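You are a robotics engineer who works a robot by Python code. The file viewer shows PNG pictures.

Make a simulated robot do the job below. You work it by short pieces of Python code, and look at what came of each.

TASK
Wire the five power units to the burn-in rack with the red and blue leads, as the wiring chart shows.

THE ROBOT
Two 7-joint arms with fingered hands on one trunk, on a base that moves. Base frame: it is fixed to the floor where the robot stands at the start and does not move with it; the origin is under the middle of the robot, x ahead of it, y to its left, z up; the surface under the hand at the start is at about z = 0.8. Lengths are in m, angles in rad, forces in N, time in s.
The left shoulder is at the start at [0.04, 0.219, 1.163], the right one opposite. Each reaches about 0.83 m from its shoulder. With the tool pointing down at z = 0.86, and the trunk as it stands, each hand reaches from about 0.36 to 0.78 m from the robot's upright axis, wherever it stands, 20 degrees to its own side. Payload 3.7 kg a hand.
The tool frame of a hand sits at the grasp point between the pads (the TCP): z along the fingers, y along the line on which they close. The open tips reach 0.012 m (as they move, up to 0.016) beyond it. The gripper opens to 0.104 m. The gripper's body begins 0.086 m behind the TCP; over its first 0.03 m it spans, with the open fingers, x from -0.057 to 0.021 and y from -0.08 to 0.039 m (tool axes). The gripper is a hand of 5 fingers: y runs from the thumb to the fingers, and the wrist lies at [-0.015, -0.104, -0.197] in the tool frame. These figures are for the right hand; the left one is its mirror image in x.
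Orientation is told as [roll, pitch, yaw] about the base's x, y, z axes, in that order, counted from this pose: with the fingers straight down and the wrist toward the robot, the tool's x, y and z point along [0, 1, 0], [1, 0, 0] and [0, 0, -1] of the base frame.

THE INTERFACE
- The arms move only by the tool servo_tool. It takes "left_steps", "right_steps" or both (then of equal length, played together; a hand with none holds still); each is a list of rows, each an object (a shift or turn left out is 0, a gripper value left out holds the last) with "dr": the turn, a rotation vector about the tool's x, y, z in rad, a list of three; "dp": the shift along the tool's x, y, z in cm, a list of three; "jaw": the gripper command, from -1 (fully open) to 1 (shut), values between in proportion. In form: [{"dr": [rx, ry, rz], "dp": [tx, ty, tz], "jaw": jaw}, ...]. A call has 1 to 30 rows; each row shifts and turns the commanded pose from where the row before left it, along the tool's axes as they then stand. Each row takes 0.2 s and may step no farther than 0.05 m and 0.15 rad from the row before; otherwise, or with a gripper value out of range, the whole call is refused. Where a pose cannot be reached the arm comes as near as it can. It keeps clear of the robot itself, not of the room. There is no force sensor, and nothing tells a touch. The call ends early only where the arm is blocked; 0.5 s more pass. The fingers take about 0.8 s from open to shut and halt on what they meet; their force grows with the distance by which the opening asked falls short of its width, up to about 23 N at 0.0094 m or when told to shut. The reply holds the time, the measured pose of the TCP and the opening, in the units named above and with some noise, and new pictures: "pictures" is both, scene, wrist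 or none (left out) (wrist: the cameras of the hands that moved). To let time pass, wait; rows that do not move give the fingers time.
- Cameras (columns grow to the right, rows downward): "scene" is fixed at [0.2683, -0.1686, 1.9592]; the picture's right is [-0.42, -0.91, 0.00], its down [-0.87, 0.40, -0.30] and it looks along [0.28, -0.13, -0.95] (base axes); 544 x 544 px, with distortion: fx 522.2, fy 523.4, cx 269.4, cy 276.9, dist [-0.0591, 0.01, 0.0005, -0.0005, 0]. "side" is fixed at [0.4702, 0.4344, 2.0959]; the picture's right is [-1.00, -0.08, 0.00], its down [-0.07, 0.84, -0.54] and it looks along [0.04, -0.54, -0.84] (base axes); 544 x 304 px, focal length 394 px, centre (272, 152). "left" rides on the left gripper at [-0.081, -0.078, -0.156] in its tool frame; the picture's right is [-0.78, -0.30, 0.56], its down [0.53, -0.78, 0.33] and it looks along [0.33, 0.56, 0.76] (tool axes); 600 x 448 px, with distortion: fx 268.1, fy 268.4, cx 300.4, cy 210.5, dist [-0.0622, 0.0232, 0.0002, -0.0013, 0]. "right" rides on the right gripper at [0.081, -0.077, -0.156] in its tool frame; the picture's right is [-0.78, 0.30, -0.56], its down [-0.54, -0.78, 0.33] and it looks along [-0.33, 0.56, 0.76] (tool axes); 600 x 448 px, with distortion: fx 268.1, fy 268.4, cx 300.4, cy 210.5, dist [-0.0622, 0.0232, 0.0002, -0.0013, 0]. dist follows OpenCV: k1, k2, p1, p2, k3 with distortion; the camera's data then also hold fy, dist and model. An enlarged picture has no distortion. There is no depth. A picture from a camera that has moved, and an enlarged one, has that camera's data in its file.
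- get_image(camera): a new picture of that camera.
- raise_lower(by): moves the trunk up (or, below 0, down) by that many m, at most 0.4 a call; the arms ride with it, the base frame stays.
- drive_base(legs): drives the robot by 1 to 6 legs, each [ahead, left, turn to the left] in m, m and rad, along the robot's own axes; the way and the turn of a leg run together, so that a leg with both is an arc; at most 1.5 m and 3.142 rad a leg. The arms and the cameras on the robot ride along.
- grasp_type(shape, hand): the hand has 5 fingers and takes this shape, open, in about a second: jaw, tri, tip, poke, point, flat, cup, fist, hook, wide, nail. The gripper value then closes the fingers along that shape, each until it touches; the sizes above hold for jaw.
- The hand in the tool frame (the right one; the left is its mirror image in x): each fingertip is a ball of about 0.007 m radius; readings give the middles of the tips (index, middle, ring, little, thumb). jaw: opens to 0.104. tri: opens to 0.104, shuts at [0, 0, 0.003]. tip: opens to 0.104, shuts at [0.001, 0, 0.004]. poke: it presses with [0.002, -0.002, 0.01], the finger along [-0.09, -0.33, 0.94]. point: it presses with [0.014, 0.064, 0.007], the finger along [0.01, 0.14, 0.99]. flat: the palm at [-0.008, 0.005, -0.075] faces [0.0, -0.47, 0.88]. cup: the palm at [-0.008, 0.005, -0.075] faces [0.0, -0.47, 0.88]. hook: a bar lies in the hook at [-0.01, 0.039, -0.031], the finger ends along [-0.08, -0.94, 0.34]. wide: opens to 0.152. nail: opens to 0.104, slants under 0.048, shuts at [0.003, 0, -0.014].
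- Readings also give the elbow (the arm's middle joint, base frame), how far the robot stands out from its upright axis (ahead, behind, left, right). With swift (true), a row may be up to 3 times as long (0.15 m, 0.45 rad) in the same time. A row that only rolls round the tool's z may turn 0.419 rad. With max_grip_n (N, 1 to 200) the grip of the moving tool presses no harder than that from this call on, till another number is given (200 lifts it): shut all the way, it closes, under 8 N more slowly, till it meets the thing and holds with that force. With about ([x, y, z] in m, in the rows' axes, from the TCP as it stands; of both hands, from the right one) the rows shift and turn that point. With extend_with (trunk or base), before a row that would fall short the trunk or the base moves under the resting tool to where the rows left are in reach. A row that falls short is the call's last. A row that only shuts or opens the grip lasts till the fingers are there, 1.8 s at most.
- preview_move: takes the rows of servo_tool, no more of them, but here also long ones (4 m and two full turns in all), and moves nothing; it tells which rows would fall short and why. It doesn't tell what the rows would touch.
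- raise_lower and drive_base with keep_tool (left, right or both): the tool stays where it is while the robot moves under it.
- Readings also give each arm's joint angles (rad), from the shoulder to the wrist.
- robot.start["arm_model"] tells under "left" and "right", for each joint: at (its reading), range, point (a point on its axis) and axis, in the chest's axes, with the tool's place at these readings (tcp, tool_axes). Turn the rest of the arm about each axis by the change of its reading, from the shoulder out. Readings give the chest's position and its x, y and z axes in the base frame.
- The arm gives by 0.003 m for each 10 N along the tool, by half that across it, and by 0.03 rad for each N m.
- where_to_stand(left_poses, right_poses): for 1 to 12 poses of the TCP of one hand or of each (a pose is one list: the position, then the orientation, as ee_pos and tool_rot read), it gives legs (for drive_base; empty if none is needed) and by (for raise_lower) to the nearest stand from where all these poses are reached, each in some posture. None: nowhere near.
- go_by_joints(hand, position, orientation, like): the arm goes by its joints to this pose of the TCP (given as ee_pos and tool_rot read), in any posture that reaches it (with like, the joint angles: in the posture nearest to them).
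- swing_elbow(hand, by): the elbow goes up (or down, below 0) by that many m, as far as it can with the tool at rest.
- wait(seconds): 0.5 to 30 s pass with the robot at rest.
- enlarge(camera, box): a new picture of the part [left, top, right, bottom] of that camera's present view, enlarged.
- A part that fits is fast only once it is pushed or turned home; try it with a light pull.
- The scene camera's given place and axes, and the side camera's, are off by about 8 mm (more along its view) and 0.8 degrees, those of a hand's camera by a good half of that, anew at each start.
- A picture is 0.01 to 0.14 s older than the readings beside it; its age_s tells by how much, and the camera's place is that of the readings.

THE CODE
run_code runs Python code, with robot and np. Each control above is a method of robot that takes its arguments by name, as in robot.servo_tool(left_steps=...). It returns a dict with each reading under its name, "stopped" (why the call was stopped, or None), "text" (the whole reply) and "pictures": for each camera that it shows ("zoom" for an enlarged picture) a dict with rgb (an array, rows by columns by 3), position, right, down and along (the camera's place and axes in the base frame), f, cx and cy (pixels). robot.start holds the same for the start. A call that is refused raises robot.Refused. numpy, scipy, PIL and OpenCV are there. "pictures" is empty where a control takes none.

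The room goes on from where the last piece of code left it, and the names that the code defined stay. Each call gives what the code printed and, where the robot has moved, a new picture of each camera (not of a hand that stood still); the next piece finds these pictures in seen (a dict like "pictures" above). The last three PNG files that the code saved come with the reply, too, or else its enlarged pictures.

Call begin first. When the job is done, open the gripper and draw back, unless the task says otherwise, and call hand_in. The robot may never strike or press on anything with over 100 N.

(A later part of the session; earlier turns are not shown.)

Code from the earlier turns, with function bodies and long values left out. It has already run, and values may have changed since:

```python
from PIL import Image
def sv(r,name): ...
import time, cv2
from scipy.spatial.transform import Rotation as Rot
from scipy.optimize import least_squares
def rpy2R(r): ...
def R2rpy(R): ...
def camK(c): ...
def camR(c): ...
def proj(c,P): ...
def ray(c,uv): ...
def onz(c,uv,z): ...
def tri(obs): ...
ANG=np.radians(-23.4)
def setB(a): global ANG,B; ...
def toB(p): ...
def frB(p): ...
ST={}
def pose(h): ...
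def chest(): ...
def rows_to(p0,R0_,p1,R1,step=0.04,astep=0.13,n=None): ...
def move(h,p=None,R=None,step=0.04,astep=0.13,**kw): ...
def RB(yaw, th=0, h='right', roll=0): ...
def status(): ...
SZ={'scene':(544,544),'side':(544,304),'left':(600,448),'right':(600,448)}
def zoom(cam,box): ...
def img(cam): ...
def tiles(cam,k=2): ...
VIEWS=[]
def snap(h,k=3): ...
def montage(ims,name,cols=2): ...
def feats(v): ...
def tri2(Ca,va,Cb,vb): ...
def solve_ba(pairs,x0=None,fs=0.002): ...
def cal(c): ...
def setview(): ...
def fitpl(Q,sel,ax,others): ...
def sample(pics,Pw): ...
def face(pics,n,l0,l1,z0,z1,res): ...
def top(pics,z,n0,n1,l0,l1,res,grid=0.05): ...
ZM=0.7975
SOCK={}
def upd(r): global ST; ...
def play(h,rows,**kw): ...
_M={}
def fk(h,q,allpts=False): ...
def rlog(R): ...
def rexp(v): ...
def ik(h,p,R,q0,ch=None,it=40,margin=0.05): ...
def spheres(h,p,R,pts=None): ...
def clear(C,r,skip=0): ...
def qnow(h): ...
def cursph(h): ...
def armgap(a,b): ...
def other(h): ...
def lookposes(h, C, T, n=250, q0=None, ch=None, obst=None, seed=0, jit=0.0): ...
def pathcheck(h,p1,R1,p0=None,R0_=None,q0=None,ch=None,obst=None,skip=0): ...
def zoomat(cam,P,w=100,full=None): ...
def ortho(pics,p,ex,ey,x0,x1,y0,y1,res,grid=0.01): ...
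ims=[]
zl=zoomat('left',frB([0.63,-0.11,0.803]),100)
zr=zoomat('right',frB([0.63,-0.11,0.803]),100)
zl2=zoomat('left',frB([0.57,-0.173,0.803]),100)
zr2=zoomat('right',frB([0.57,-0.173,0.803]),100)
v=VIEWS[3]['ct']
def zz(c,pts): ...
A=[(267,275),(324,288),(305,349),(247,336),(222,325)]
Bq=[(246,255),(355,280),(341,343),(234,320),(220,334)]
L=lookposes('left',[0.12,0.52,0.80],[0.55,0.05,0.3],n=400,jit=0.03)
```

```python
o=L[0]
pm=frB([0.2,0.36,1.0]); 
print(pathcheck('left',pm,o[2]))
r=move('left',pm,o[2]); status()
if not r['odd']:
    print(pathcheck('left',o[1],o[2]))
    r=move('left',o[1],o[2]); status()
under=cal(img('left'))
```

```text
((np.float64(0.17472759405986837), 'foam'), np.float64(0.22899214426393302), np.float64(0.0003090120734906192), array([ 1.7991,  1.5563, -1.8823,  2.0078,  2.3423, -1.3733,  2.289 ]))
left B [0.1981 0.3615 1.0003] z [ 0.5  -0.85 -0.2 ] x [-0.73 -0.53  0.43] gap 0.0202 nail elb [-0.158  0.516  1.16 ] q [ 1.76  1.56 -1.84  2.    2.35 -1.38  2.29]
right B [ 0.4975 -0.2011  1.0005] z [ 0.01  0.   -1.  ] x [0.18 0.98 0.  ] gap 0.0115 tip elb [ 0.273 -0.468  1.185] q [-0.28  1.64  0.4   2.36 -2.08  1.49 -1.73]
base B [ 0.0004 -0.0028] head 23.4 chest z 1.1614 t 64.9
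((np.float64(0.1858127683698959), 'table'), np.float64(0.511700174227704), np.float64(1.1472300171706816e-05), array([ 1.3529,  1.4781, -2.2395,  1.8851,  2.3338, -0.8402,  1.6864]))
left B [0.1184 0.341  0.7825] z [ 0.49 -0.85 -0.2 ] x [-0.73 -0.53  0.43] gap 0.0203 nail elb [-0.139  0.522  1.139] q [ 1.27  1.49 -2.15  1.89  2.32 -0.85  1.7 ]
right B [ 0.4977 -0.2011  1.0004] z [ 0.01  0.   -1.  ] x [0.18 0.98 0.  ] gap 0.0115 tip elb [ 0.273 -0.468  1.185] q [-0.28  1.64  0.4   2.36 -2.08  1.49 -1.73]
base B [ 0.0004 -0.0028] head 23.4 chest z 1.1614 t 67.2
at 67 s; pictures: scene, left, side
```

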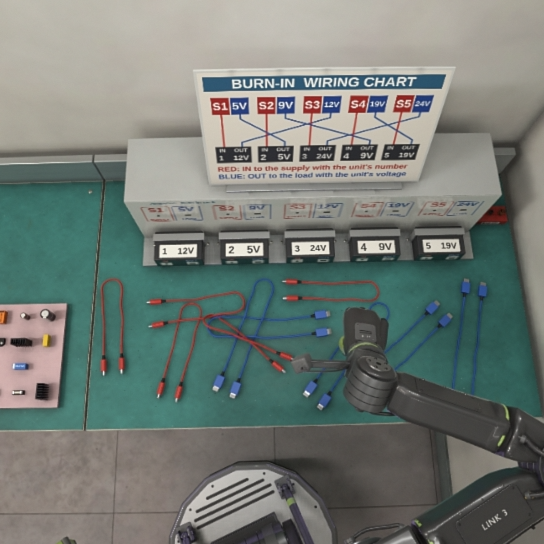

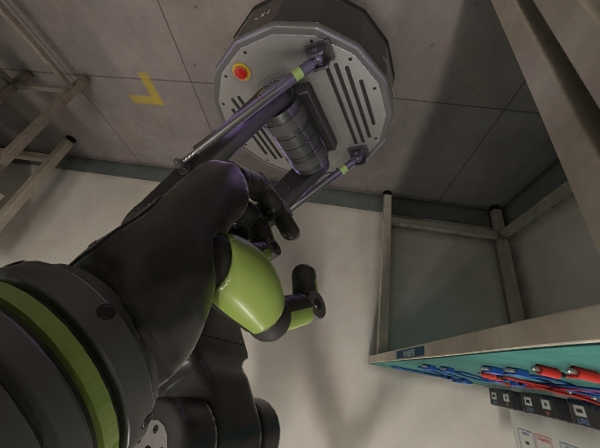

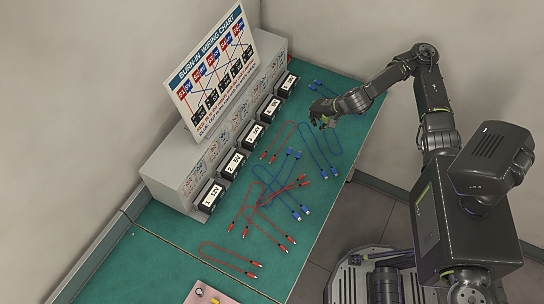

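```python
print('right leg foot',toB(onz(under,[(387,193)],0.0)), 'base rim',toB(onz(under,[(391,90),(383,130),(380,50)],0.25)))
r=move('left',pm,o[2])
r=move('left',frB([0.36,0.38,1.08]),RB(-70,0,'left'))
r=move('right',frB([0.48,-0.05,1.08]),RB(60,10)); status()
def drive(n,l,head=0,**kw):
    b=ST['robot x, y, heading']; tgt=frB([n,l,0])[:2]; d=tgt-np.array(b[:2]); c,s_=np.cos(b[2]),np.sin(b[2])
    legs=[]
    ah,le=c*d[0]+s_*d[1],-s_*d[0]+c*d[1]; tu=ANG+np.radians(head)-b[2]
    if np.hypot(ah,le)>0.005: legs.append([float(ah),float(le),0])
    if abs(tu)>0.01: legs.append([0,0,float(tu)])
    return upd(robot.drive_base(legs=legs,**kw))
r=drive(0,0,0); status(); print(r['stands out'])
```

```text
right leg foot [[ 0.3941 -0.6322  0.    ]] base rim [[ 0.2332  0.1244  0.25  ]
 [ 0.241  -0.0012  0.25  ]
 [ 0.1882  0.2171  0.25  ]]
left B [0.3593 0.3811 1.0798] z [-0.  0. -1.] x [-0.34  0.94  0.  ] gap 0.0203 nail elb [0.018 0.521 1.23 ] q [ 1.92  0.99 -1.59  2.04  1.32 -1.38  1.02]
right B [ 0.4794 -0.0491  1.0807] z [ 0.09  0.14 -0.99] x [0.5  0.85 0.17] gap 0.0115 tip elb [ 0.33  -0.316  1.366] q [-0.55  2.41  0.82  2.24 -1.62  1.44 -0.87]
base B [ 0.0004 -0.0028] head 23.4 chest z 1.1619 t 76.0
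left B [0.4801 0.2054 1.0803] z [ 0.  0. -1.] x [0.06 1.   0.  ] gap 0.0203 nail elb [0.222 0.472 1.228] q [ 1.92  0.99 -1.59  2.04  1.32 -1.38  1.02]
right B [ 0.4189 -0.237   1.0807] z [ 0.14  0.1  -0.98] x [0.79 0.59 0.17] gap 0.0115 tip elb [ 0.176 -0.421  1.363] q [-0.55  2.4   0.82  2.25 -1.62  1.44 -0.88]
base B [ 0.0016 -0.0042] head -0.2 chest z 1.163 t 77.4
[0.54, 0.344, 0.537, 0.5]
at 77 s; pictures: scene, right, left, side
```

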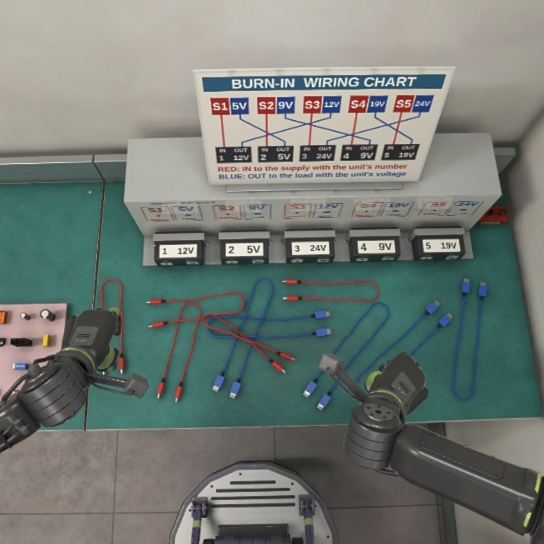

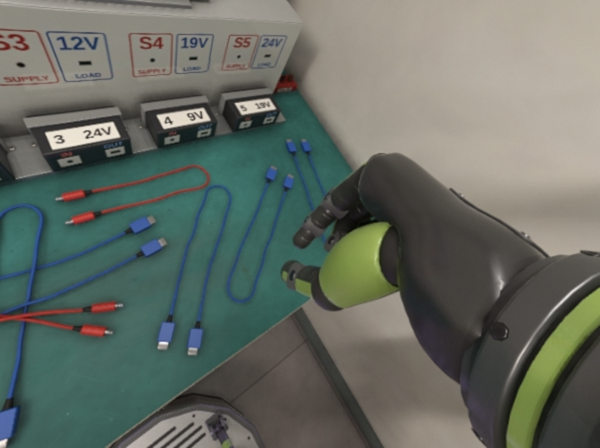

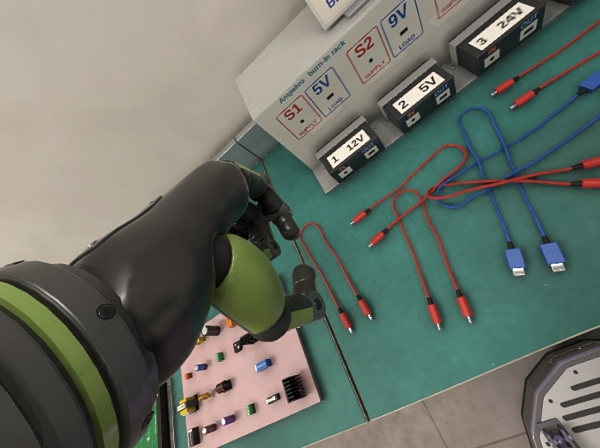

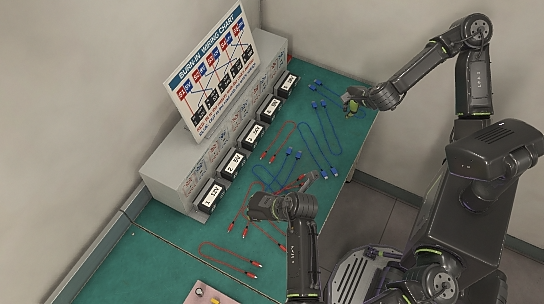

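```python
DIM={'blue':dict(L=0.025,w=0.009,t=0.005,pl=0.010,pw=0.006,pt=0.00225),'red':dict(L=0.026,w=0.0058,t=0.0058,pl=0.0095,pw=0.00275,pt=0.00275)}
_a=np.linspace(0,2*np.pi,32,endpoint=False)
def body_pts(kind,D=None):
    D=D or DIM[kind]; L,w,t=D['L'],D['w'],D['t']; b=0.0006
    if kind=='blue':
        P=[]
        for sx,x in((-1,0),(1,-L)):
            for sy in(-1,1):
                for sz in(-1,1):
                    P+= [[x,sy*(w-b),sz*(t-b)],[x+sx*b,sy*w,sz*(t-b)],[x+sx*b,sy*(w-b),sz*t]]
        return np.array(P)
    return np.vstack([np.c_[np.full(32,x),(w-d)*np.cos(_a),(w-d)*np.sin(_a)] for x,d in((0,b),(-b,0),(-L+b,0),(-L,b))])
def pin_pts(kind):
    D=DIM[kind]
    if kind=='blue': return np.array([[x,sy*(D['pw']-d),sz*(D['pt']-d)] for x,d in((0,0),(D['pl']-0.0015,0),(D['pl'],0.0007)) for sy in(-1,1) for sz in(-1,1)])
    return np.vstack([np.c_[np.full(32,x),(D['pw']-d)*np.cos(_a),(D['pw']-d)*np.sin(_a)] for x,d in((0,0),(D['pl']-0.0025,0),(D['pl'],0.0016))])
def rel_pts(kind):
    L=DIM[kind]['L']; return np.vstack([np.c_[np.full(32,x),r*np.cos(_a),r*np.sin(_a)] for x,r in((-L,0.0038),(-L-0.011,0.0026))])
def pj(c,P):
    if 'Rm' not in c: c['Rm']=camR(c)
    Q=(np.atleast_2d(P)-c['position'])@c['Rm']; return np.c_[c['f']*Q[:,0]/Q[:,2]+c['cx'],c['f']*Q[:,1]/Q[:,2]+c['cy']]
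def pmap(c,kind):
    k='pm'+kind
    if k not in c:
        a=c['rgb'].astype(np.float32); m=(a[...,2]-np.maximum(a[...,1],a[...,0])) if kind=='blue' else (a[...,0]-np.maximum(a[...,1],a[...,2]))
        c[k]=cv2.GaussianBlur(np.maximum(m,0),(0,0),0.8)
    return c[k]
def hull(uv): return cv2.convexHull(uv.astype(np.float32),returnPoints=False).ravel()
def edges(c,kind,p,R,rng,D=None,occ=None):
    X=body_pts(kind,D); uv=pj(c,p+X@R.T); hi=hull(uv); cen=uv[hi].mean(0); out=[]
    for a,b in zip(hi,np.roll(hi,-1)):
        d=uv[b]-uv[a]; ln=np.linalg.norm(d)
        if ln<1.5: continue
        nr=np.array([d[1],-d[0]])/ln
        if nr@(uv[a]-cen)<0: nr=-nr
        k=max(1,int(ln/3))
        for t in (np.arange(k)+.5)/k: out.append((a,b,t,*(uv[a]+t*d),*nr))
    o=np.array(out); U=o[:,3:5]; N=o[:,5:7]; s=np.arange(-rng-4,rng+4.1,0.5)
    S_=U[:,None]+s[None,:,None]*N[:,None]
    pr=cv2.remap(pmap(c,kind),S_[...,0].astype(np.float32),S_[...,1].astype(np.float32),cv2.INTER_LINEAR,borderMode=cv2.BORDER_REPLICATE)
    ins=pr[:,:-16]; outs=pr[:,16:]; g=pr[:,6:-10]-pr[:,10:-6]
    sc_=g*(outs<0.3*ins+3)*(ins>12); j=sc_.argmax(1); ii=np.arange(len(j)); ok=sc_[ii,j]>4
    off=s[8:-8][j].copy()
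    for i in np.where(ok)[0]:
        seg=pr[i,j[i]+2:j[i]+15]; hf=(seg[:3].mean()+seg[-2:].mean())/2; k=np.where((seg[:-1]>=hf)&(seg[1:]<hf))[0]
        if len(k): k=k[0]; off[i]=s[j[i]+2+k]+0.5*(seg[k]-hf)/(seg[k]-seg[k+1])
    E=U+off[:,None]*N; H,W=c['rgb'].shape[:2]; ok&=(E[:,0]>2)&(E[:,0]<W-3)&(E[:,1]>2)&(E[:,1]<H-3)
    vd=(c['position']-p)@R
    Y=pin_pts(kind) if vd[0]>0 else rel_pts(kind)
    hp=cv2.convexHull(pj(c,p+Y@R.T).astype(np.float32))
    ok&=np.array([cv2.pointPolygonTest(hp,(float(u),float(v)),True)<-3 for u,v in E])
    if occ is not None:
        X3=p+(X[o[:,0].astype(int)]*(1-o[:,2:3])+X[o[:,1].astype(int)]*o[:,2:3])@R.T
        v=c['position']-X3; v/=np.linalg.norm(v,axis=1)[:,None]
        for q,r in occ:
            t=np.maximum(((q-X3)*v).sum(1),0); ok&=np.linalg.norm(X3+v*t[:,None]-q,axis=1)>r
    return o[ok,0].astype(int),o[ok,1].astype(int),o[ok,2],E[ok],N[ok]
def fitplug(cs_,kind,p,R,sig=(0.01,0.01,0.01,0.3,0.3,0.3),rngs=(30,16,8,4,3),occ=None,free=False):
    p0,R0_=p.copy(),R.copy(); x=np.zeros(6+(3+3*len(cs_) if free else 0)); sig=np.array(sig,float)
    if kind=='red': sig[3]=1e-3
    def unpack(x):
        D=dict(DIM[kind]); cc=cs_
        if free:
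            D['L']+=x[6]; D['w']+=x[7]; D['t']+=x[8]
            cc=[dict(c,position=c['position']+x[9+3*i:12+3*i]) for i,c in enumerate(cs_)]
        return p0+R0_@x[:3],R0_@rexp(x[3:6]),D,cc
    if free: sig=np.r_[sig,[.002]*3,[.0008]*(3*len(cs_))]
    for c in cs_: pmap(c,kind); pj(c,p)
    for rg in rngs:
        p,R,D,cc=unpack(x); ed=[edges(c,kind,p,R,rg,D,occ) for c in cc]; fs=max(0.7,rg/5)
        def raw(x):
            p,R,D,cc=unpack(x); X=body_pts(kind,D); res=[]
            for c,(a,b,t,E,N) in zip(cc,ed):
                res.append(((pj(c,p+(X[a]*(1-t[:,None])+X[b]*t[:,None])@R.T)-E)*N).sum(1) if len(a) else np.zeros(0))
            return res
        def f(x):
            e=np.concatenate(raw(x))/fs; return np.r_[0.5*np.sign(e)*np.sqrt(np.log1p(e*e)),x/sig]
        sol=least_squares(f,x,x_scale=np.minimum(sig,0.05),max_nfev=20); x=sol.x
    p,R,D,cc=unpack(x); res=raw(x)
    return dict(p=p,R=R,D=D,cams=cc,kind=kind,n=[int((np.abs(e)<1.2).sum()) for e in res],med=[round(float(np.median(np.abs(e))),2) if len(e) else None for e in res],ed=ed,sd=np.sqrt(np.diag(np.linalg.inv(sol.jac.T@sol.jac)))[:6])
def overlay(c,F,size=260,scale=1.5,marks=(),center=None):
    p,R,kind=F['p'],F['R'],F['kind']; cen=pj(c,p-0.005*R[:,0] if center is None else center)[0]
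    M=np.array([[scale,0,size*scale/2-scale*cen[0]],[0,scale,size*scale/2-scale*cen[1]]])
    im=cv2.warpAffine(c['rgb'],M,(int(size*scale),int(size*scale)),flags=cv2.INTER_CUBIC)
    T=lambda uv:(uv*scale+M[:,2])
    for X in (body_pts(kind,F['D']),pin_pts(kind)):
        uv=T(pj(c,p+X@R.T)); cv2.polylines(im,[np.round(uv[hull(uv)]*16).astype(np.int32)],True,(255,255,0),1,cv2.LINE_AA,4)
    for P in marks:
        uv=T(pj(c,P))
        if len(uv)==1: cv2.drawMarker(im,tuple(int(round(a)) for a in uv[0]),(255,0,255),cv2.MARKER_CROSS,9,1)
        else: cv2.polylines(im,[np.round(uv*16).astype(np.int32)],True,(255,0,255),1,cv2.LINE_AA,4)
    return im
def Rz(yaw): return B@rexp([0,0,np.radians(yaw)])
def ypr(R): return np.degrees(Rot.from_matrix(B.T@R).as_euler('ZYX')).round(1)
ims=[]
for cs_,kind,p,yaw in [([zl2,zr2],'blue',[0.5505,-0.187,0.803],-88),([zl2,zr2],'blue',[0.591,-0.186,0.803],-85),([zl,zr],'red',[0.631,-0.099,0.803],90),([zl,zr],'red',[0.671,-0.099,0.803],88)]:
    F=fitplug(cs_,kind,frB(p),Rz(yaw),free=True); print(toB(F['p']),ypr(F['R']),{k:round(v*1000,2) for k,v in F['D'].items()},F['n'],F['med'])
    ims+=[overlay(c,F,200) for c in F['cams']]
montage(ims,'a.png',4)
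```

```text
[ 0.5504 -0.187   0.8047] [-83.4   0.4  -0.1] {'L': np.float64(25.33), 'w': np.float64(8.71), 't': np.float64(4.83), 'pl': 10.0, 'pw': 6.0, 'pt': 2.25} [87, 117] [0.15, 0.08]
[ 0.5912 -0.1867  0.8048] [-83.3  -0.   -0.3] {'L': np.float64(25.36), 'w': np.float64(8.73), 't': np.float64(4.76), 'pl': 10.0, 'pw': 6.0, 'pt': 2.25} [89, 112] [0.13, 0.04]
[ 0.6308 -0.0989  0.8054] [88.7  0.2 -0. ] {'L': np.float64(25.62), 'w': np.float64(5.74), 't': np.float64(5.8), 'pl': 9.5, 'pw': 2.75, 'pt': 2.75} [75, 92] [0.07, 0.07]
[ 0.6708 -0.0988  0.8053] [85.9  0.8 -0. ] {'L': np.float64(25.54), 'w': np.float64(5.7), 't': np.float64(5.8), 'pl': 9.5, 'pw': 2.75, 'pt': 2.75} [78, 89] [0.12, 0.07]
at 77 s; pictures: a.png
```

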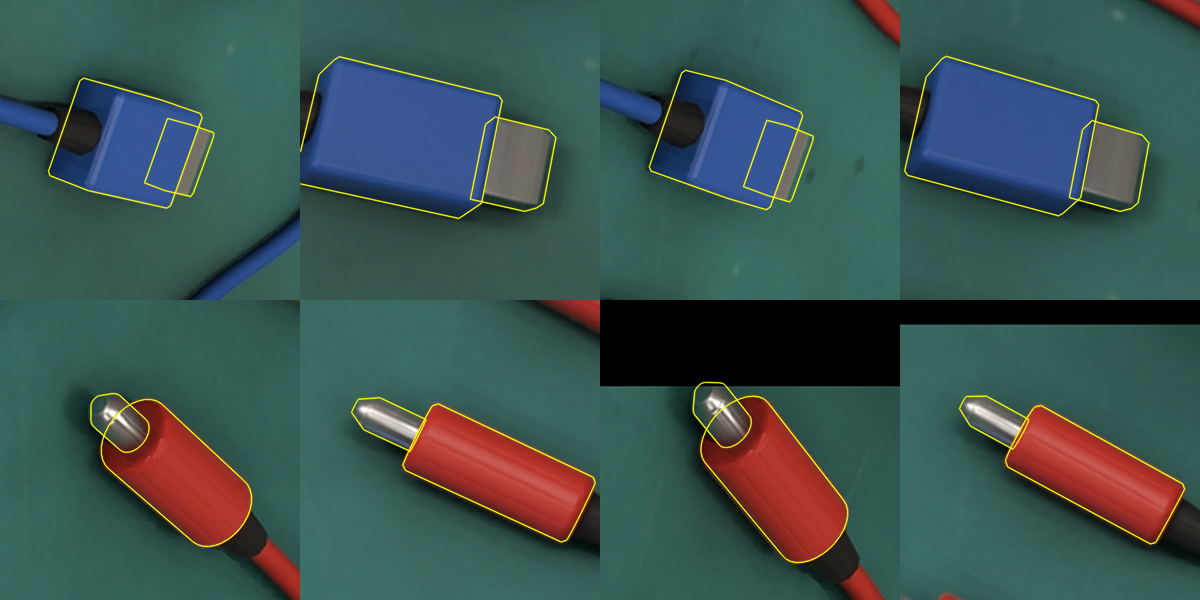

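```python
DIM['blue'].update(L=0.0254,w=0.00875,t=0.0048); DIM['red'].update(L=0.0256,w=0.00575,t=0.00575)
PAD=np.array([0.0005,0,0.0037])
def padl(h): return PAD*np.array([1 if h=='right' else -1,1,1])
def tcp_for(h,pinchB,R): return frB(pinchB)-R@padl(h)
def chest_at(n,l,head=0,z=None):
    R=B@rexp([0,0,np.radians(head)]); return frB([n,l,z or ST['chest position'][2]])+R@np.array([0.002,0,0]),R
TH=25
for bs in [(0.13,0,0),(0.13,-0.06,0),(0.16,-0.06,0)]:
    ch=chest_at(*bs); print(bs)
    for nm,pin,yaw in [('pickBE',[0.645,-0.518,0.806],-12),('pickBD',[0.60,-0.43,0.806],-47),('OUT5',SOCK['OUT5']-[0.012,0,0],0),('24V',SOCK['24V']-[0.012,0,0],0),('S5',SOCK['S5']-[0.012,0,0],0),('S3',SOCK['S3']-[0.012,0,0],0)]:
        R=RB(yaw,TH); p=tcp_for('right',pin,R); q,e,pts=ik('right',p,R,qnow('right'),ch); sp=spheres('right',p,R,pts)
        print('  ',nm,round(e,4),q.round(2),toB(pts[3]).round(2),clear(*sp,skip=2))
r=drive(0.14,-0.05,0); status()
```

```text
(0.13, 0, 0)
   pickBE 0.0285 [-1.1   2.52  0.03  1.6  -2.    0.74 -0.01] [ 0.41 -0.4   1.26] (np.float64(0.02289434116263136), 'table')
   pickBD 0.0578 [-1.1   2.52  0.3   1.71 -1.58  1.18  0.26] [ 0.41 -0.4   1.27] (np.float64(0.02289434116263136), 'table')
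   OUT5 0.0282 [-1.1   2.52  0.13  1.54 -2.04  0.71 -0.2 ] [ 0.41 -0.4   1.26] (np.float64(0.007626390519071324), 'units')
   24V 0.015 [-1.1   2.52  0.37  1.23 -1.74  0.85 -0.7 ] [ 0.41 -0.4   1.27] (np.float64(0.00612157193158671), 'rack')
   S5 0.0224 [-1.1   2.52  0.51  1.37 -1.85  1.   -0.58] [ 0.41 -0.39  1.27] (np.float64(0.005152097222133861), 'chart')
   S3 0.1566 [-1.1   2.52  0.93  1.81 -1.94  1.29 -0.28] [ 0.41 -0.39  1.27] (np.float64(0.005152097222133861), 'chart')
(0.13, -0.06, 0)
   pickBE 0.0332 [-1.1   2.52  0.16  1.71 -2.02  0.9   0.04] [ 0.41 -0.46  1.26] (np.float64(0.02289434116263136), 'table')
   pickBD 0.0754 [-1.1   2.52  0.42  1.8  -1.58  1.26  0.35] [ 0.41 -0.46  1.27] (np.float64(0.02289434116263136), 'table')
   OUT5 0.0351 [-1.1   2.52  0.26  1.64 -2.07  0.85 -0.16] [ 0.41 -0.46  1.26] (np.float64(0.007626390519071324), 'units')
   24V 0.0216 [-1.1   2.52  0.5   1.36 -1.84  0.99 -0.59] [ 0.41 -0.45  1.27] (np.float64(0.00612157193158671), 'rack')
   S5 0.038 [-1.1   2.52  0.62  1.48 -1.9   1.11 -0.49] [ 0.41 -0.45  1.27] (np.float64(0.005152097222133861), 'chart')
   S3 0.1947 [-1.1   2.52  0.98  1.86 -1.92  1.28 -0.26] [ 0.41 -0.45  1.28] (np.float64(0.005152097222133861), 'chart')
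(0.16, -0.06, 0)
   pickBE 0.0212 [-1.1   2.52  0.13  1.78 -2.08  0.92  0.14] [ 0.44 -0.46  1.26] (np.float64(0.02289434116263136), 'table')
   pickBD 0.0636 [-1.1   2.52  0.4   1.86 -1.6   1.27  0.42] [ 0.44 -0.46  1.27] (np.float64(0.02289434116263136), 'table')
   OUT5 0.0204 [-1.1   2.52  0.23  1.71 -2.13  0.89 -0.07] [ 0.44 -0.46  1.26] (np.float64(0.007626390519071324), 'units')
   24V 0.0003 [-1.1   2.52  0.49  1.41 -1.87  1.03 -0.53] [ 0.44 -0.45  1.27] (np.float64(0.00612157193158671), 'rack')
   S5 0.0186 [-1.1   2.52  0.62  1.54 -1.92  1.16 -0.43] [ 0.44 -0.45  1.27] (np.float64(0.005152097222133861), 'chart')
   S3 0.1825 [-1.1   2.52  0.99  1.91 -1.92  1.32 -0.21] [ 0.44 -0.45  1.28] (np.float64(0.005152097222133861), 'chart')
left B [0.6163 0.1594 1.0812] z [ 0.  0. -1.] x [0.06 1.   0.  ] gap 0.0203 nail elb [0.359 0.43  1.227] q [ 1.92  0.99 -1.59  2.04  1.32 -1.38  1.02]
right B [ 0.5558 -0.2828  1.0798] z [ 0.14  0.1  -0.99] x [0.79 0.59 0.17] gap 0.0115 tip elb [ 0.313 -0.469  1.364] q [-0.55  2.4   0.82  2.25 -1.62  1.44 -0.88]
base B [ 0.1361 -0.0472] head -0.1 chest z 1.162 t 79.4
at 79 s; pictures: scene, right, left, side
```

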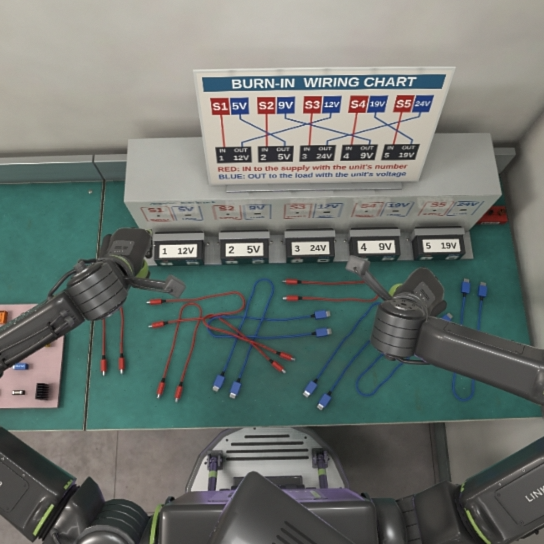

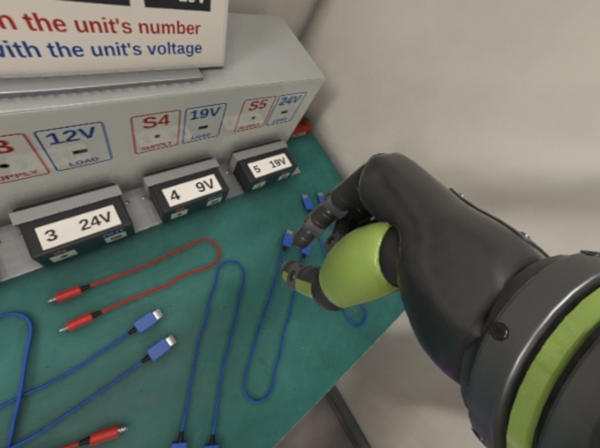

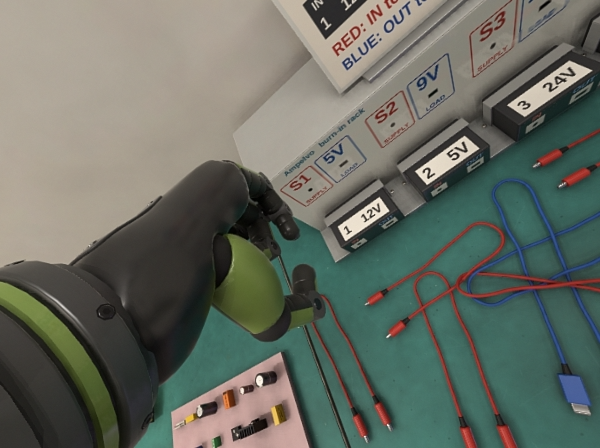

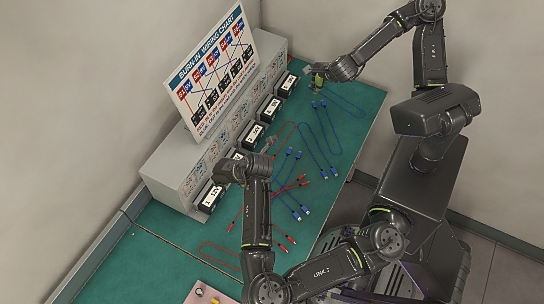

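```python
q=np.array([1.9,0.9,-1.5,2.0,1.3,-1.3,1.0])
for h in ['left','right']:
    P,R,pts,_=fk(h,q,True); print(h,P,pts[3],pts[5],R[:,2],R[:,0])
def allik(h,p,R,ch=None,n=60,seed=0):
    rng=np.random.default_rng(seed); rg=_M[h][7]; out=[]
    for i in range(n):
        q,e,pts=ik(h,p,R,rng.uniform(rg[:,0],rg[:,1]),ch,margin=0.1)
        if e<1e-3: out.append((q,toB(pts[3]),clear(*spheres(h,p,R,pts),skip=10)[0]))
    return out
for nm,pin,yaw in [('OUT5',SOCK['OUT5']-[0.012,0,0],0),('S3',SOCK['S3']-[0.012,0,0],0)]:
    R=RB(yaw,TH); p=tcp_for('right',pin,R); o=allik('right',p,R,n=40); print(nm,len(o))
    for q,el,c in sorted(o,key=lambda a:a[1][2])[::2]: print('  ',q.round(2),el.round(2),round(c,3))
```

```text
left [ 0.4956  0.159  -0.045 ] [0.2397 0.4576 0.0701] [0.3754 0.2063 0.1377] [ 0.1052 -0.0729 -0.9918] [ 0.1813  0.982  -0.053 ]
right [ 0.4954 -0.1546 -0.0446] [ 0.2396 -0.4527  0.0718] [ 0.3753 -0.2011  0.1382] [ 0.1052  0.0689 -0.9921] [-0.1812  0.9822  0.049 ]
OUT5 19
   [ 0.48  0.11  0.25  1.53  2.61  1.44 -1.8 ] [ 0.34 -0.3   0.89] 0.026
   [ 0.46  0.2   0.15  1.53  2.7   1.49 -1.71] [ 0.33 -0.33  0.89] 0.028
   [ 0.52 -0.01  0.39  1.53  2.5   1.37 -1.91] [ 0.35 -0.27  0.9 ] 0.03
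   [ 0.63 -0.2   0.65  1.53 -0.82 -1.21  1.05] [ 0.37 -0.21  0.92] 0.052
   [ 0.69 -0.27  0.76  1.53 -0.89 -1.14  0.98] [ 0.39 -0.19  0.93] 0.066
   [ 0.85  0.92 -1.03  1.53 -2.74  1.51 -0.86] [ 0.34 -0.51  1.03] 0.089
   [ 0.99  0.96 -1.24  1.53 -2.66  1.47 -0.77] [ 0.34 -0.51  1.06] 0.082
   [ 1.42  0.96 -1.88  1.53  0.71 -1.31  2.6 ] [ 0.37 -0.51  1.13] 0.082
   [ 1.77 -0.23  2.45  1.53  2.35  0.02  2.69] [ 0.49 -0.21  1.21] 0.172
   [ 1.78 -0.22  2.47  1.53  0.03 -0.01 -1.29] [ 0.49 -0.21  1.21] 0.172
S3 19
   [ 0.98 -0.3  -0.42  0.97  2.54  1.88 -1.16] [ 0.44 -0.16  1.01] 0.139
   [ 0.98 -0.3  -0.42  0.97  2.54  1.88 -1.16] [ 0.44 -0.16  1.01] 0.139
   [ 0.98 -0.3  -0.42  0.97  2.54  1.88 -1.16] [ 0.44 -0.16  1.01] 0.139
   [ 0.98 -0.3  -0.42  0.97 -0.6  -1.88  1.99] [ 0.44 -0.16  1.01] 0.139
   [ 0.98 -0.3  -0.42  0.97 -0.6  -1.88  1.99] [ 0.44 -0.16  1.01] 0.139
   [ 1.   -0.26 -0.5   0.97  2.64  1.9  -1.12] [ 0.44 -0.17  1.01] 0.138
   [ 1.47  0.01 -1.61  0.97 -2.32  1.81 -0.51] [ 0.49 -0.25  1.13] 0.135
   [ 1.52  0.   -1.7   0.97 -2.23  1.77 -0.48] [ 0.49 -0.25  1.14] 0.135
   [ 1.58 -0.01 -1.82  0.97  1.04 -1.72  2.7 ] [ 0.49 -0.24  1.16] 0.135
   [ 1.85 -0.19 -2.46  0.97 -1.45  1.37 -0.37] [ 0.48 -0.19  1.23] 0.138
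at 79 s; pictures: none, as the robot has not moved
```

```python
r=drive(0.0,0.10,0); status()
R=RB(20,15); p=frB([0.52,-0.22,1.08])
q,e,pts=ik('right',p,R,[1.9,0.9,-1.7,2.0,-1.9,1.4,-0.7]); print(q,e,toB(pts[3]))
def gbj(h,p,R,q):
    return upd(robot.go_by_joints(hand=h,position=[float(x) for x in p],orientation=[float(x) for x in R2rpy(R)],like=[float(x) for x in q]))
r=gbj('right',p,R,q); status(); print(r['stands out'])
```

```text
left B [0.4807 0.3066 1.0813] z [ 0. -0. -1.] x [ 0.06  1.   -0.  ] gap 0.0203 nail elb [0.222 0.571 1.226] q [ 1.92  0.99 -1.59  2.04  1.32 -1.38  1.02]
right B [ 0.4192 -0.1349  1.0801] z [ 0.14  0.1  -0.98] x [0.79 0.59 0.17] gap 0.0115 tip elb [ 0.179 -0.321  1.366] q [-0.55  2.4   0.82  2.25 -1.62  1.44 -0.88]
base B [0.0014 0.1016] head -0.4 chest z 1.1624 t 81.5
[ 2.0388  0.9329 -1.8392  1.8557 -1.9566  1.7243 -1.012 ] 8.556862512222369e-06 [ 0.2227 -0.3586  1.252 ]
left B [0.4822 0.3069 1.0811] z [ 0.  0. -1.] x [0.06 1.   0.  ] gap 0.0203 nail elb [0.224 0.575 1.228] q [ 1.91  0.99 -1.57  2.04  1.32 -1.39  1.02]
right B [ 0.5198 -0.2205  1.0789] z [ 0.24  0.09 -0.97] x [0.91 0.33 0.26] gap 0.0115 tip elb [ 0.225 -0.361  1.244] q [ 2.02  0.93 -1.79  1.86 -1.96  1.76 -1.01]
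base B [0.0014 0.1016] head -0.4 chest z 1.1623 t 86.9
[0.539, 0.344, 0.537, 0.533]
at 87 s; pictures: scene, right, left, side
```

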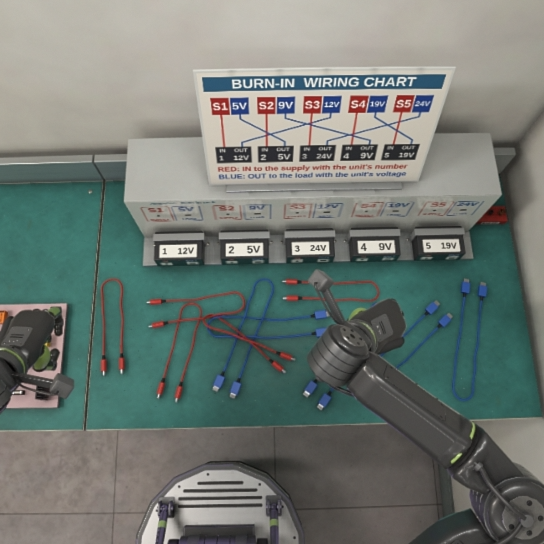

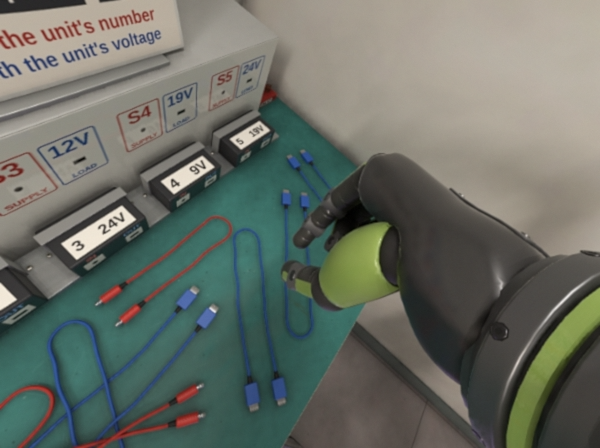

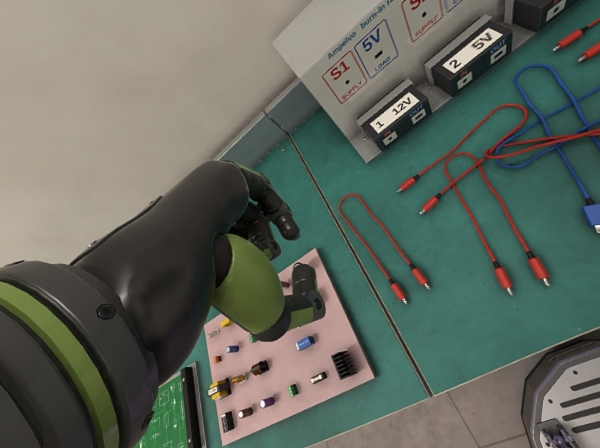

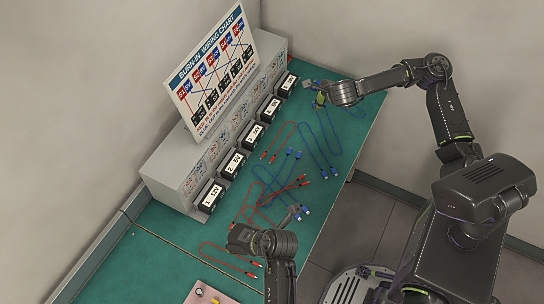

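```python
r=drive(0.14,-0.03,0)
upd(robot.grasp_type(shape='tip',hand='left')); upd(robot.servo_tool(left_steps=[{'jaw':0.9}],right_steps=[{'jaw':0.5}]))
G=0.0125
def grasp_pose(h,F,dz=0,th=None,g=None):
    yaw=ypr(F['R'])[0]; R=RB(yaw,TH if th is None else th,h); pin=toB(F['p']-(G if g is None else g)*F['R'][:,0]); pin[2]=ZM+0.0085+dz
    return tcp_for(h,pin,R),R
def occs(h):
    p,R=pose(h); ft=np.array(ST[h+'_fingertips']); o=[]
    for tip,dv in((ft[0],[0,0.55,-0.83]),(ft[4],[0,-0.45,-0.89])):
        for t in(0,0.006,0.012,0.018,0.026,0.034): o.append((p+R@(tip+t*np.array(dv)),0.0085+0.05*t))
    return o
def matfit(h,kind,F,rngs=(30,16,8,4,3),w=100,full=None,zsig=0.001):
    z=zoomat(h,F['p']-0.008*F['R'][:,0],w,full); p=toB(F['p']); p[2]=ZM+DIM[kind]['t']
    F=fitplug([z],kind,frB(p),Rz(ypr(F['R'])[0]),sig=(0.01,0.01,zsig,0.02,0.02,0.3),rngs=rngs,occ=occs(h))
    print('mat fit',toB(F['p']),ypr(F['R']),F['n'],F['med']); return F
F={'p':frB([0.657,-0.5205,0.803]),'R':Rz(-11)}
p,R=grasp_pose('right',F,0.05); print(pathcheck('right',p,R,skip=2))
r=move('right',p,R); status()
F=matfit('right','blue',F); Image.fromarray(overlay(F['cams'][0],F,400,1.2)).save('a.png')
```

```text
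((np.float64(0.0621276545986667), 'units'), np.float64(0.28958664132103284), np.float64(2.386836770156739e-06), array([ 1.584 ,  1.1137, -2.0166,  1.6924, -2.3576,  1.4295, -0.4275]))
left B [0.6224 0.1744 1.0816] z [ 0.  0. -1.] x [0.06 1.   0.  ] gap 0.0074 tip elb [0.363 0.441 1.228] q [ 1.9   0.99 -1.57  2.04  1.31 -1.39  1.02]
right B [ 0.6445 -0.5179  0.8603] z [ 0.41 -0.07 -0.91] x [ 0.89 -0.18  0.42] gap 0.0264 tip elb [ 0.333 -0.529  1.159] q [ 1.56  1.11 -1.98  1.69 -2.37  1.44 -0.43]
base B [ 0.1461 -0.0325] head -0.3 chest z 1.1643 t 94.7
mat fit [ 0.6584 -0.5211  0.8033] [-13.8   0.7   0.3] [109] [0.11]
at 95 s; pictures: scene, right, left, side, a.png
```

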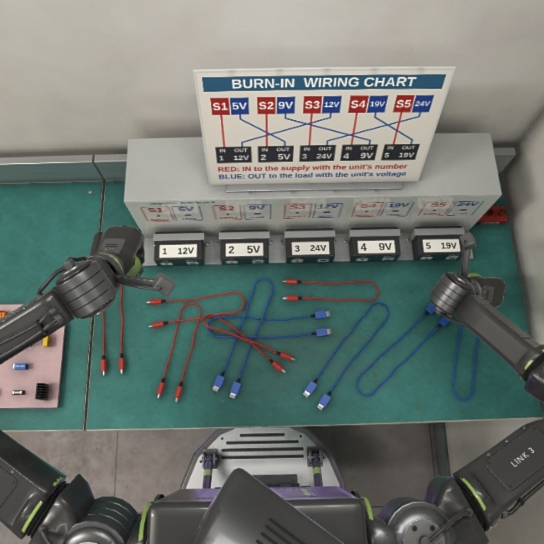

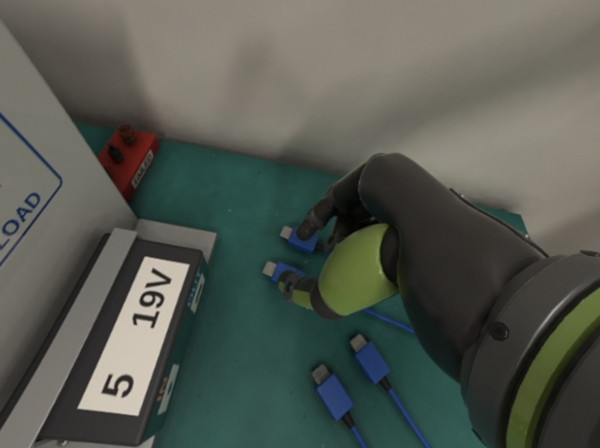

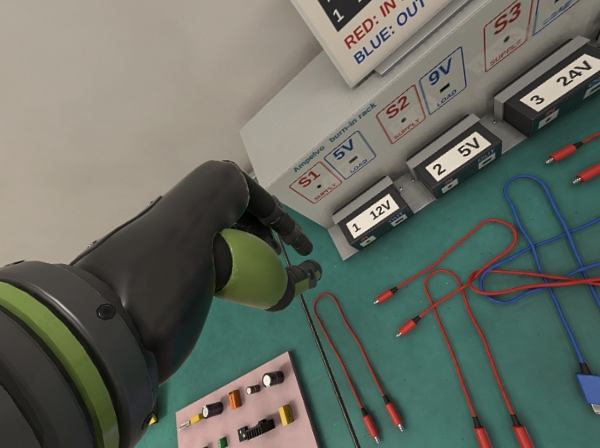

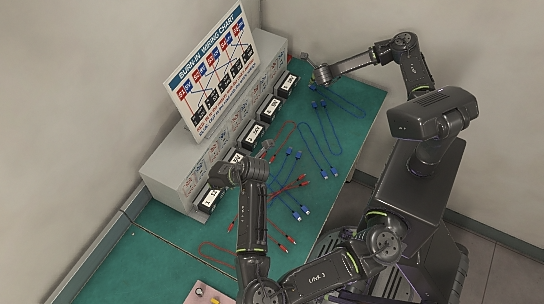

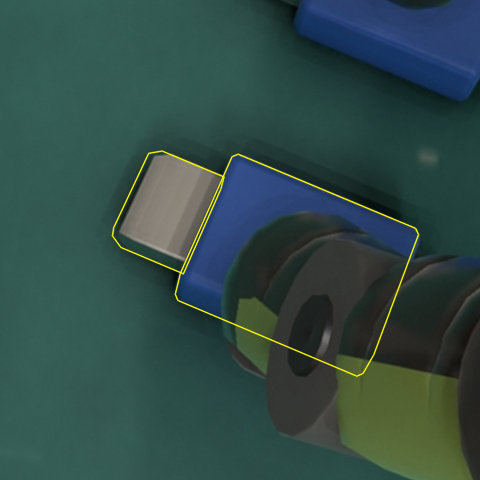

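```python
def sph_at(h,p,R):
    q,e,pts=ik(h,p,R,qnow(h)); return spheres(h,p,R,pts)
def joinsph(*s): return np.vstack([a[0] for a in s]),np.concatenate([a[1] for a in s])
def ins_pose(h,name,gap=0.005,kind='blue'):
    R=RB(0,TH,h); return tcp_for(h,SOCK[name]-[gap+DIM[kind]['pl']+G,0,-0.003],R),R
ob=joinsph(cursph('right'),sph_at('right',*grasp_pose('right',F)),sph_at('right',*ins_pose('right','OUT5')))
for C in [[0.64,-0.18,0.93],[0.66,-0.15,0.96],[0.64,-0.12,0.90]]:
    L=lookposes('left',C,[0.69,-0.5,0.82],n=500,jit=0.01,obst=ob); print(C,len(L))
    for o in L[:3]: print(round(o[0],2),toB(o[1]),toB(o[2][:,2]).round(2),toB(o[2][:,1]).round(2),o[3].round(2),np.round(o[4:],3))
```

```text
[0.64, -0.18, 0.93] 9
1.45 [ 0.5416 -0.3163  0.904 ] [-0.2  -0.94  0.27] [-0.06 -0.26 -0.96] [ 0.96 -0.02 -1.39  1.18  1.98 -0.66  1.96] [0.041 0.044]
1.5 [ 0.5283 -0.3152  0.8769] [-0.22 -0.97  0.04] [-0.05 -0.03 -1.  ] [ 1.06 -0.04 -1.49  1.22  1.76 -0.73  2.29] [0.028 0.055]
1.5 [ 0.533  -0.3241  0.9015] [-0.31 -0.9   0.3 ] [ 0.08 -0.34 -0.94] [ 0.91 -0.06 -1.35  1.12  2.02 -0.68  1.68] [0.032 0.043]
[0.66, -0.15, 0.96] 39
0.93 [ 0.5513 -0.2698  0.9092] [-0.34 -0.93  0.18] [ 0.05 -0.2  -0.98] [ 1.04  0.09 -1.41  1.24  2.01 -0.78  1.84] [0.048 0.078]
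0.96 [ 0.5219 -0.2507  0.883 ] [-0.46 -0.89  0.05] [ 0.16 -0.13 -0.98] [ 1.06  0.13 -1.47  1.32  1.91 -0.82  1.8 ] [0.027 0.109]
0.99 [ 0.5437 -0.2742  0.9032] [-0.47 -0.87  0.18] [ 0.19 -0.3  -0.94] [ 1.01  0.05 -1.38  1.16  2.05 -0.82  1.53] [0.037 0.078]
[0.64, -0.12, 0.9] 92
1.12 [ 0.5426 -0.2607  0.9062] [-0.14 -0.9   0.4 ] [-0.15 -0.38 -0.91] [ 0.87  0.14 -1.35  1.29  2.21 -0.68  1.78] [0.039 0.092]
1.14 [ 0.5351 -0.2712  0.912 ] [-0.22 -0.86  0.47] [-0.06 -0.47 -0.88] [ 0.82  0.1  -1.29  1.24  2.24 -0.7   1.56] [0.037 0.083]
1.19 [ 0.5219 -0.2821  0.9169] [-0.08 -0.91  0.4 ] [-0.33 -0.35 -0.88] [ 0.9   0.1  -1.39  1.32  2.23 -0.67  2.  ] [0.048 0.073]
at 95 s; pictures: none, as the robot has not moved
```

```python
L=lookposes('left',[0.66,-0.15,0.96],[0.69,-0.5,0.82],n=500,jit=0.01,obst=ob); o=L[0]
pm=o[1]+frB([-0.03,0.1,0.08])
print(pathcheck('left',pm,o[2]))
r=move('left',pm,o[2])
if not r['odd']: r=move('left',o[1],o[2])
status()
p,R=grasp_pose('right',F,0.015); r=move('right',p,R)
F=matfit('right','blue',F,rngs=(16,8,4,3))
zl=zoomat('left',F['p'],100); F2=fitplug([F['cams'][0],zl],'blue',F['p'],F['R'],occ=occs('right')); print(toB(F2['p']),ypr(F2['R']),F2['n'],F2['med'])
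montage([overlay(c,F2,400,1.2) for c in F2['cams']],'a.png'); status()
```

```text
((np.float64(0.110925021593621), 'rack'), np.float64(0.17427597771781067), np.float64(4.261544709993998e-06), array([ 1.216 ,  0.4614, -1.4698,  1.7238,  2.0909, -0.724 ,  2.0222]))
left B [ 0.5508 -0.2719  0.9103] z [-0.34 -0.92  0.18] x [-0.94  0.32 -0.12] gap 0.0074 tip elb [0.459 0.199 1.015] q [ 1.06  0.09 -1.45  1.24  2.06 -0.75  1.81]
right B [ 0.6445 -0.5183  0.8601] z [ 0.41 -0.07 -0.91] x [ 0.89 -0.18  0.42] gap 0.0264 tip elb [ 0.336 -0.528  1.157] q [ 1.55  1.11 -1.98  1.69 -2.37  1.44 -0.43]
base B [ 0.1461 -0.0325] head -0.3 chest z 1.1676 t 100.3
mat fit [ 0.6584 -0.521   0.8038] [-14.    0.7  -0.1] [131] [0.1]
[ 0.6584 -0.5205  0.8049] [-14.1   1.   -4.8] [138, 37] [0.14, 0.27]
left B [ 0.5501 -0.2726  0.9104] z [-0.34 -0.92  0.18] x [-0.94  0.32 -0.12] gap 0.0074 tip elb [0.459 0.199 1.015] q [ 1.06  0.09 -1.45  1.24  2.06 -0.75  1.81]
right B [ 0.6441 -0.5166  0.8247] z [ 0.41 -0.1  -0.91] x [ 0.88 -0.21  0.42] gap 0.0264 tip elb [ 0.348 -0.517  1.142] q [ 1.47  1.05 -1.99  1.62 -2.39  1.41 -0.34]
base B [ 0.1462 -0.0324] head -0.3 chest z 1.1676 t 101.1
at 101 s; pictures: scene, right, left, side, a.png
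```

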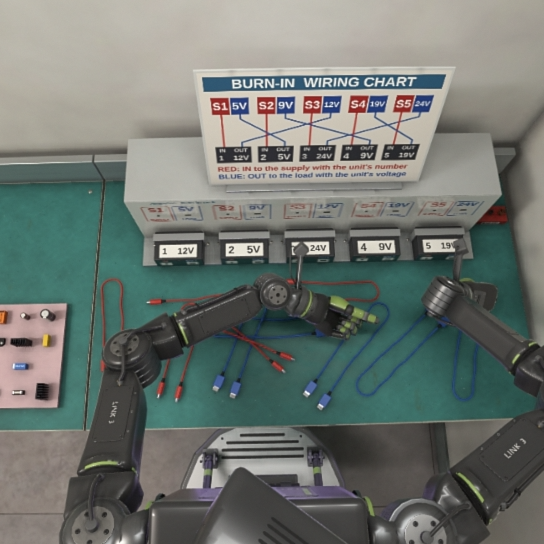

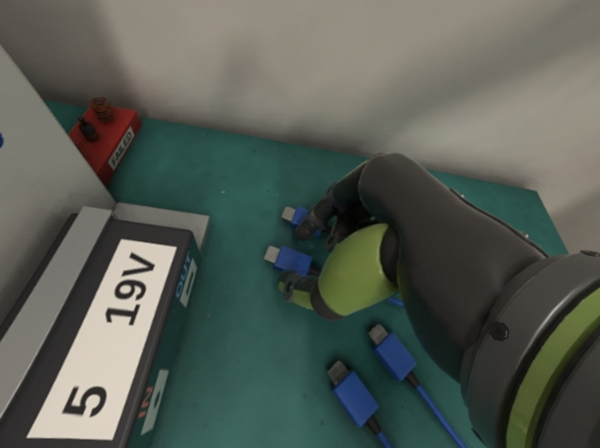

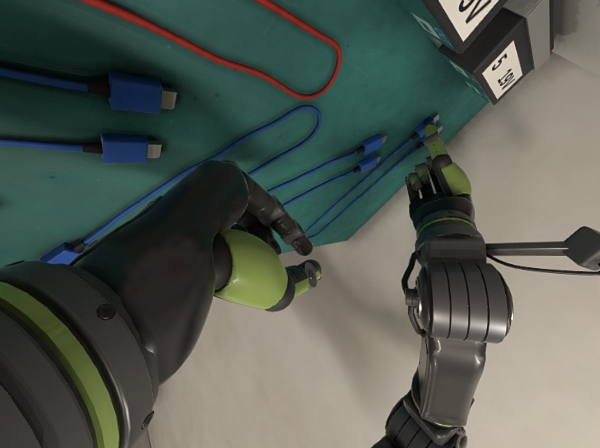

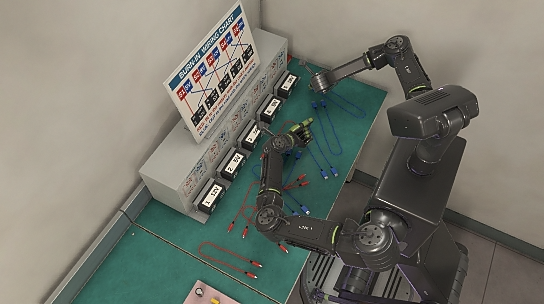

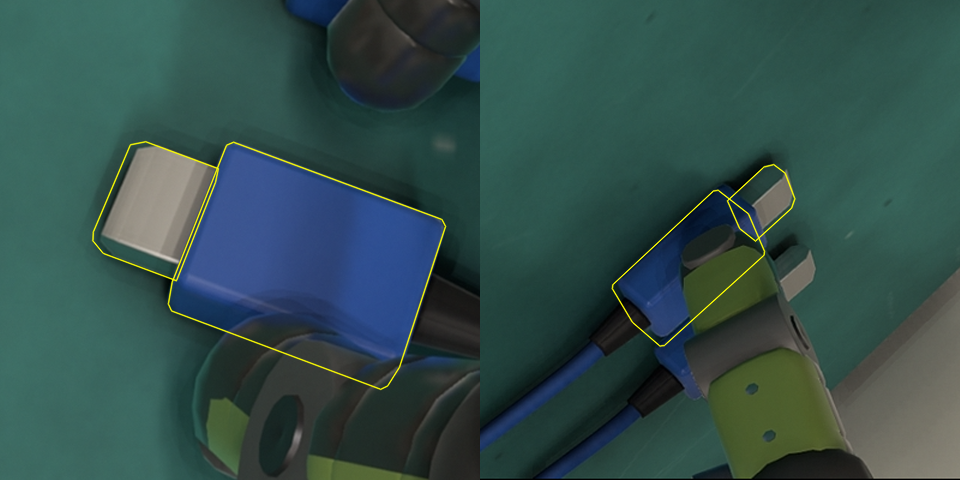

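```python
def shift(h,dB,n=1,**kw):
    p,R=pose(h); d=100*R.T@frB(dB)/n
    return play(h,[{'dp':[float(x) for x in d]}]*n,**kw)
def inhand(h,F):
    c=F['cams'][0]; p,R=pose(h); return R.T@(F['p']-p),R.T@F['R']
p,R=grasp_pose('right',F,0.006); r=move('right',p,R,step=0.005)
ims=[]
for k in range(7):
    z=zoomat('right',F['p']-0.008*F['R'][:,0]); 
    Fk=fitplug([z],'blue',F['p'],F['R'],sig=(0.003,0.003,0.003,0.02,0.02,0.05),rngs=(12,6,3,3),occ=occs('right'))
    p,R=pose('right'); ft=np.array(ST['right_fingertips'])
    pin=toB(Fk['p']-G*Fk['R'][:,0]); pad=toB(p+R@PAD)
    print(k,'pad',pad,'pad-plug',(pad-pin)*1000,'uv',pj(z,Fk['p'])[0]-[z['cx'],z['cy']],ft[0],ft[4],Fk['n'])
    if k in(0,3,6): ims.append(overlay(zoomat('left',F['p']),Fk,250,1.6))
    if k<6: shift('right',[0,0,-0.001])
montage(ims,'a.png',3)
```

```text
0 pad [ 0.6455 -0.5185  0.8108] pad-plug [-0.4063 -1.503   5.5263] uv [-125.4846  255.0391] [0.0005 0.0202 0.0049] [ 0.0005 -0.0214  0.0024] [149]
1 pad [ 0.6453 -0.5173  0.8093] pad-plug [-0.0797 -0.5679  4.5178] uv [-123.5064  244.9246] [0.0005 0.0202 0.0049] [ 0.0005 -0.0214  0.0024] [171]
2 pad [ 0.6452 -0.5174  0.8089] pad-plug [-0.1379 -0.7401  4.0908] uv [-123.6897  244.8342] [0.0005 0.0202 0.0049] [ 0.0005 -0.0214  0.0024] [170]
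3 pad [ 0.646  -0.5171  0.8092] pad-plug [-1.1379  0.7198  4.0525] uv [-123.395   242.7482] [0.0005 0.0202 0.0049] [ 0.0005 -0.0214  0.0024] [170]
4 pad [ 0.6462 -0.5172  0.8091] pad-plug [ 0.897  -0.7625  5.3904] uv [-120.5823  243.2079] [0.0005 0.0202 0.0049] [ 0.0005 -0.0214  0.0024] [171]
5 pad [ 0.6466 -0.5181  0.8087] pad-plug [0.8661 0.2892 4.2717] uv [-122.5151  238.4719] [0.0005 0.0202 0.0049] [ 0.0004 -0.0205  0.003 ] [167]
6 pad [ 0.6464 -0.5183  0.8084] pad-plug [-0.2578 -0.5329  3.199 ] uv [-126.0504  238.5633] [0.0002 0.0191 0.0044] [ 0.0007 -0.0202  0.003 ] [164]
at 104 s; pictures: scene, right, side, a.png
```

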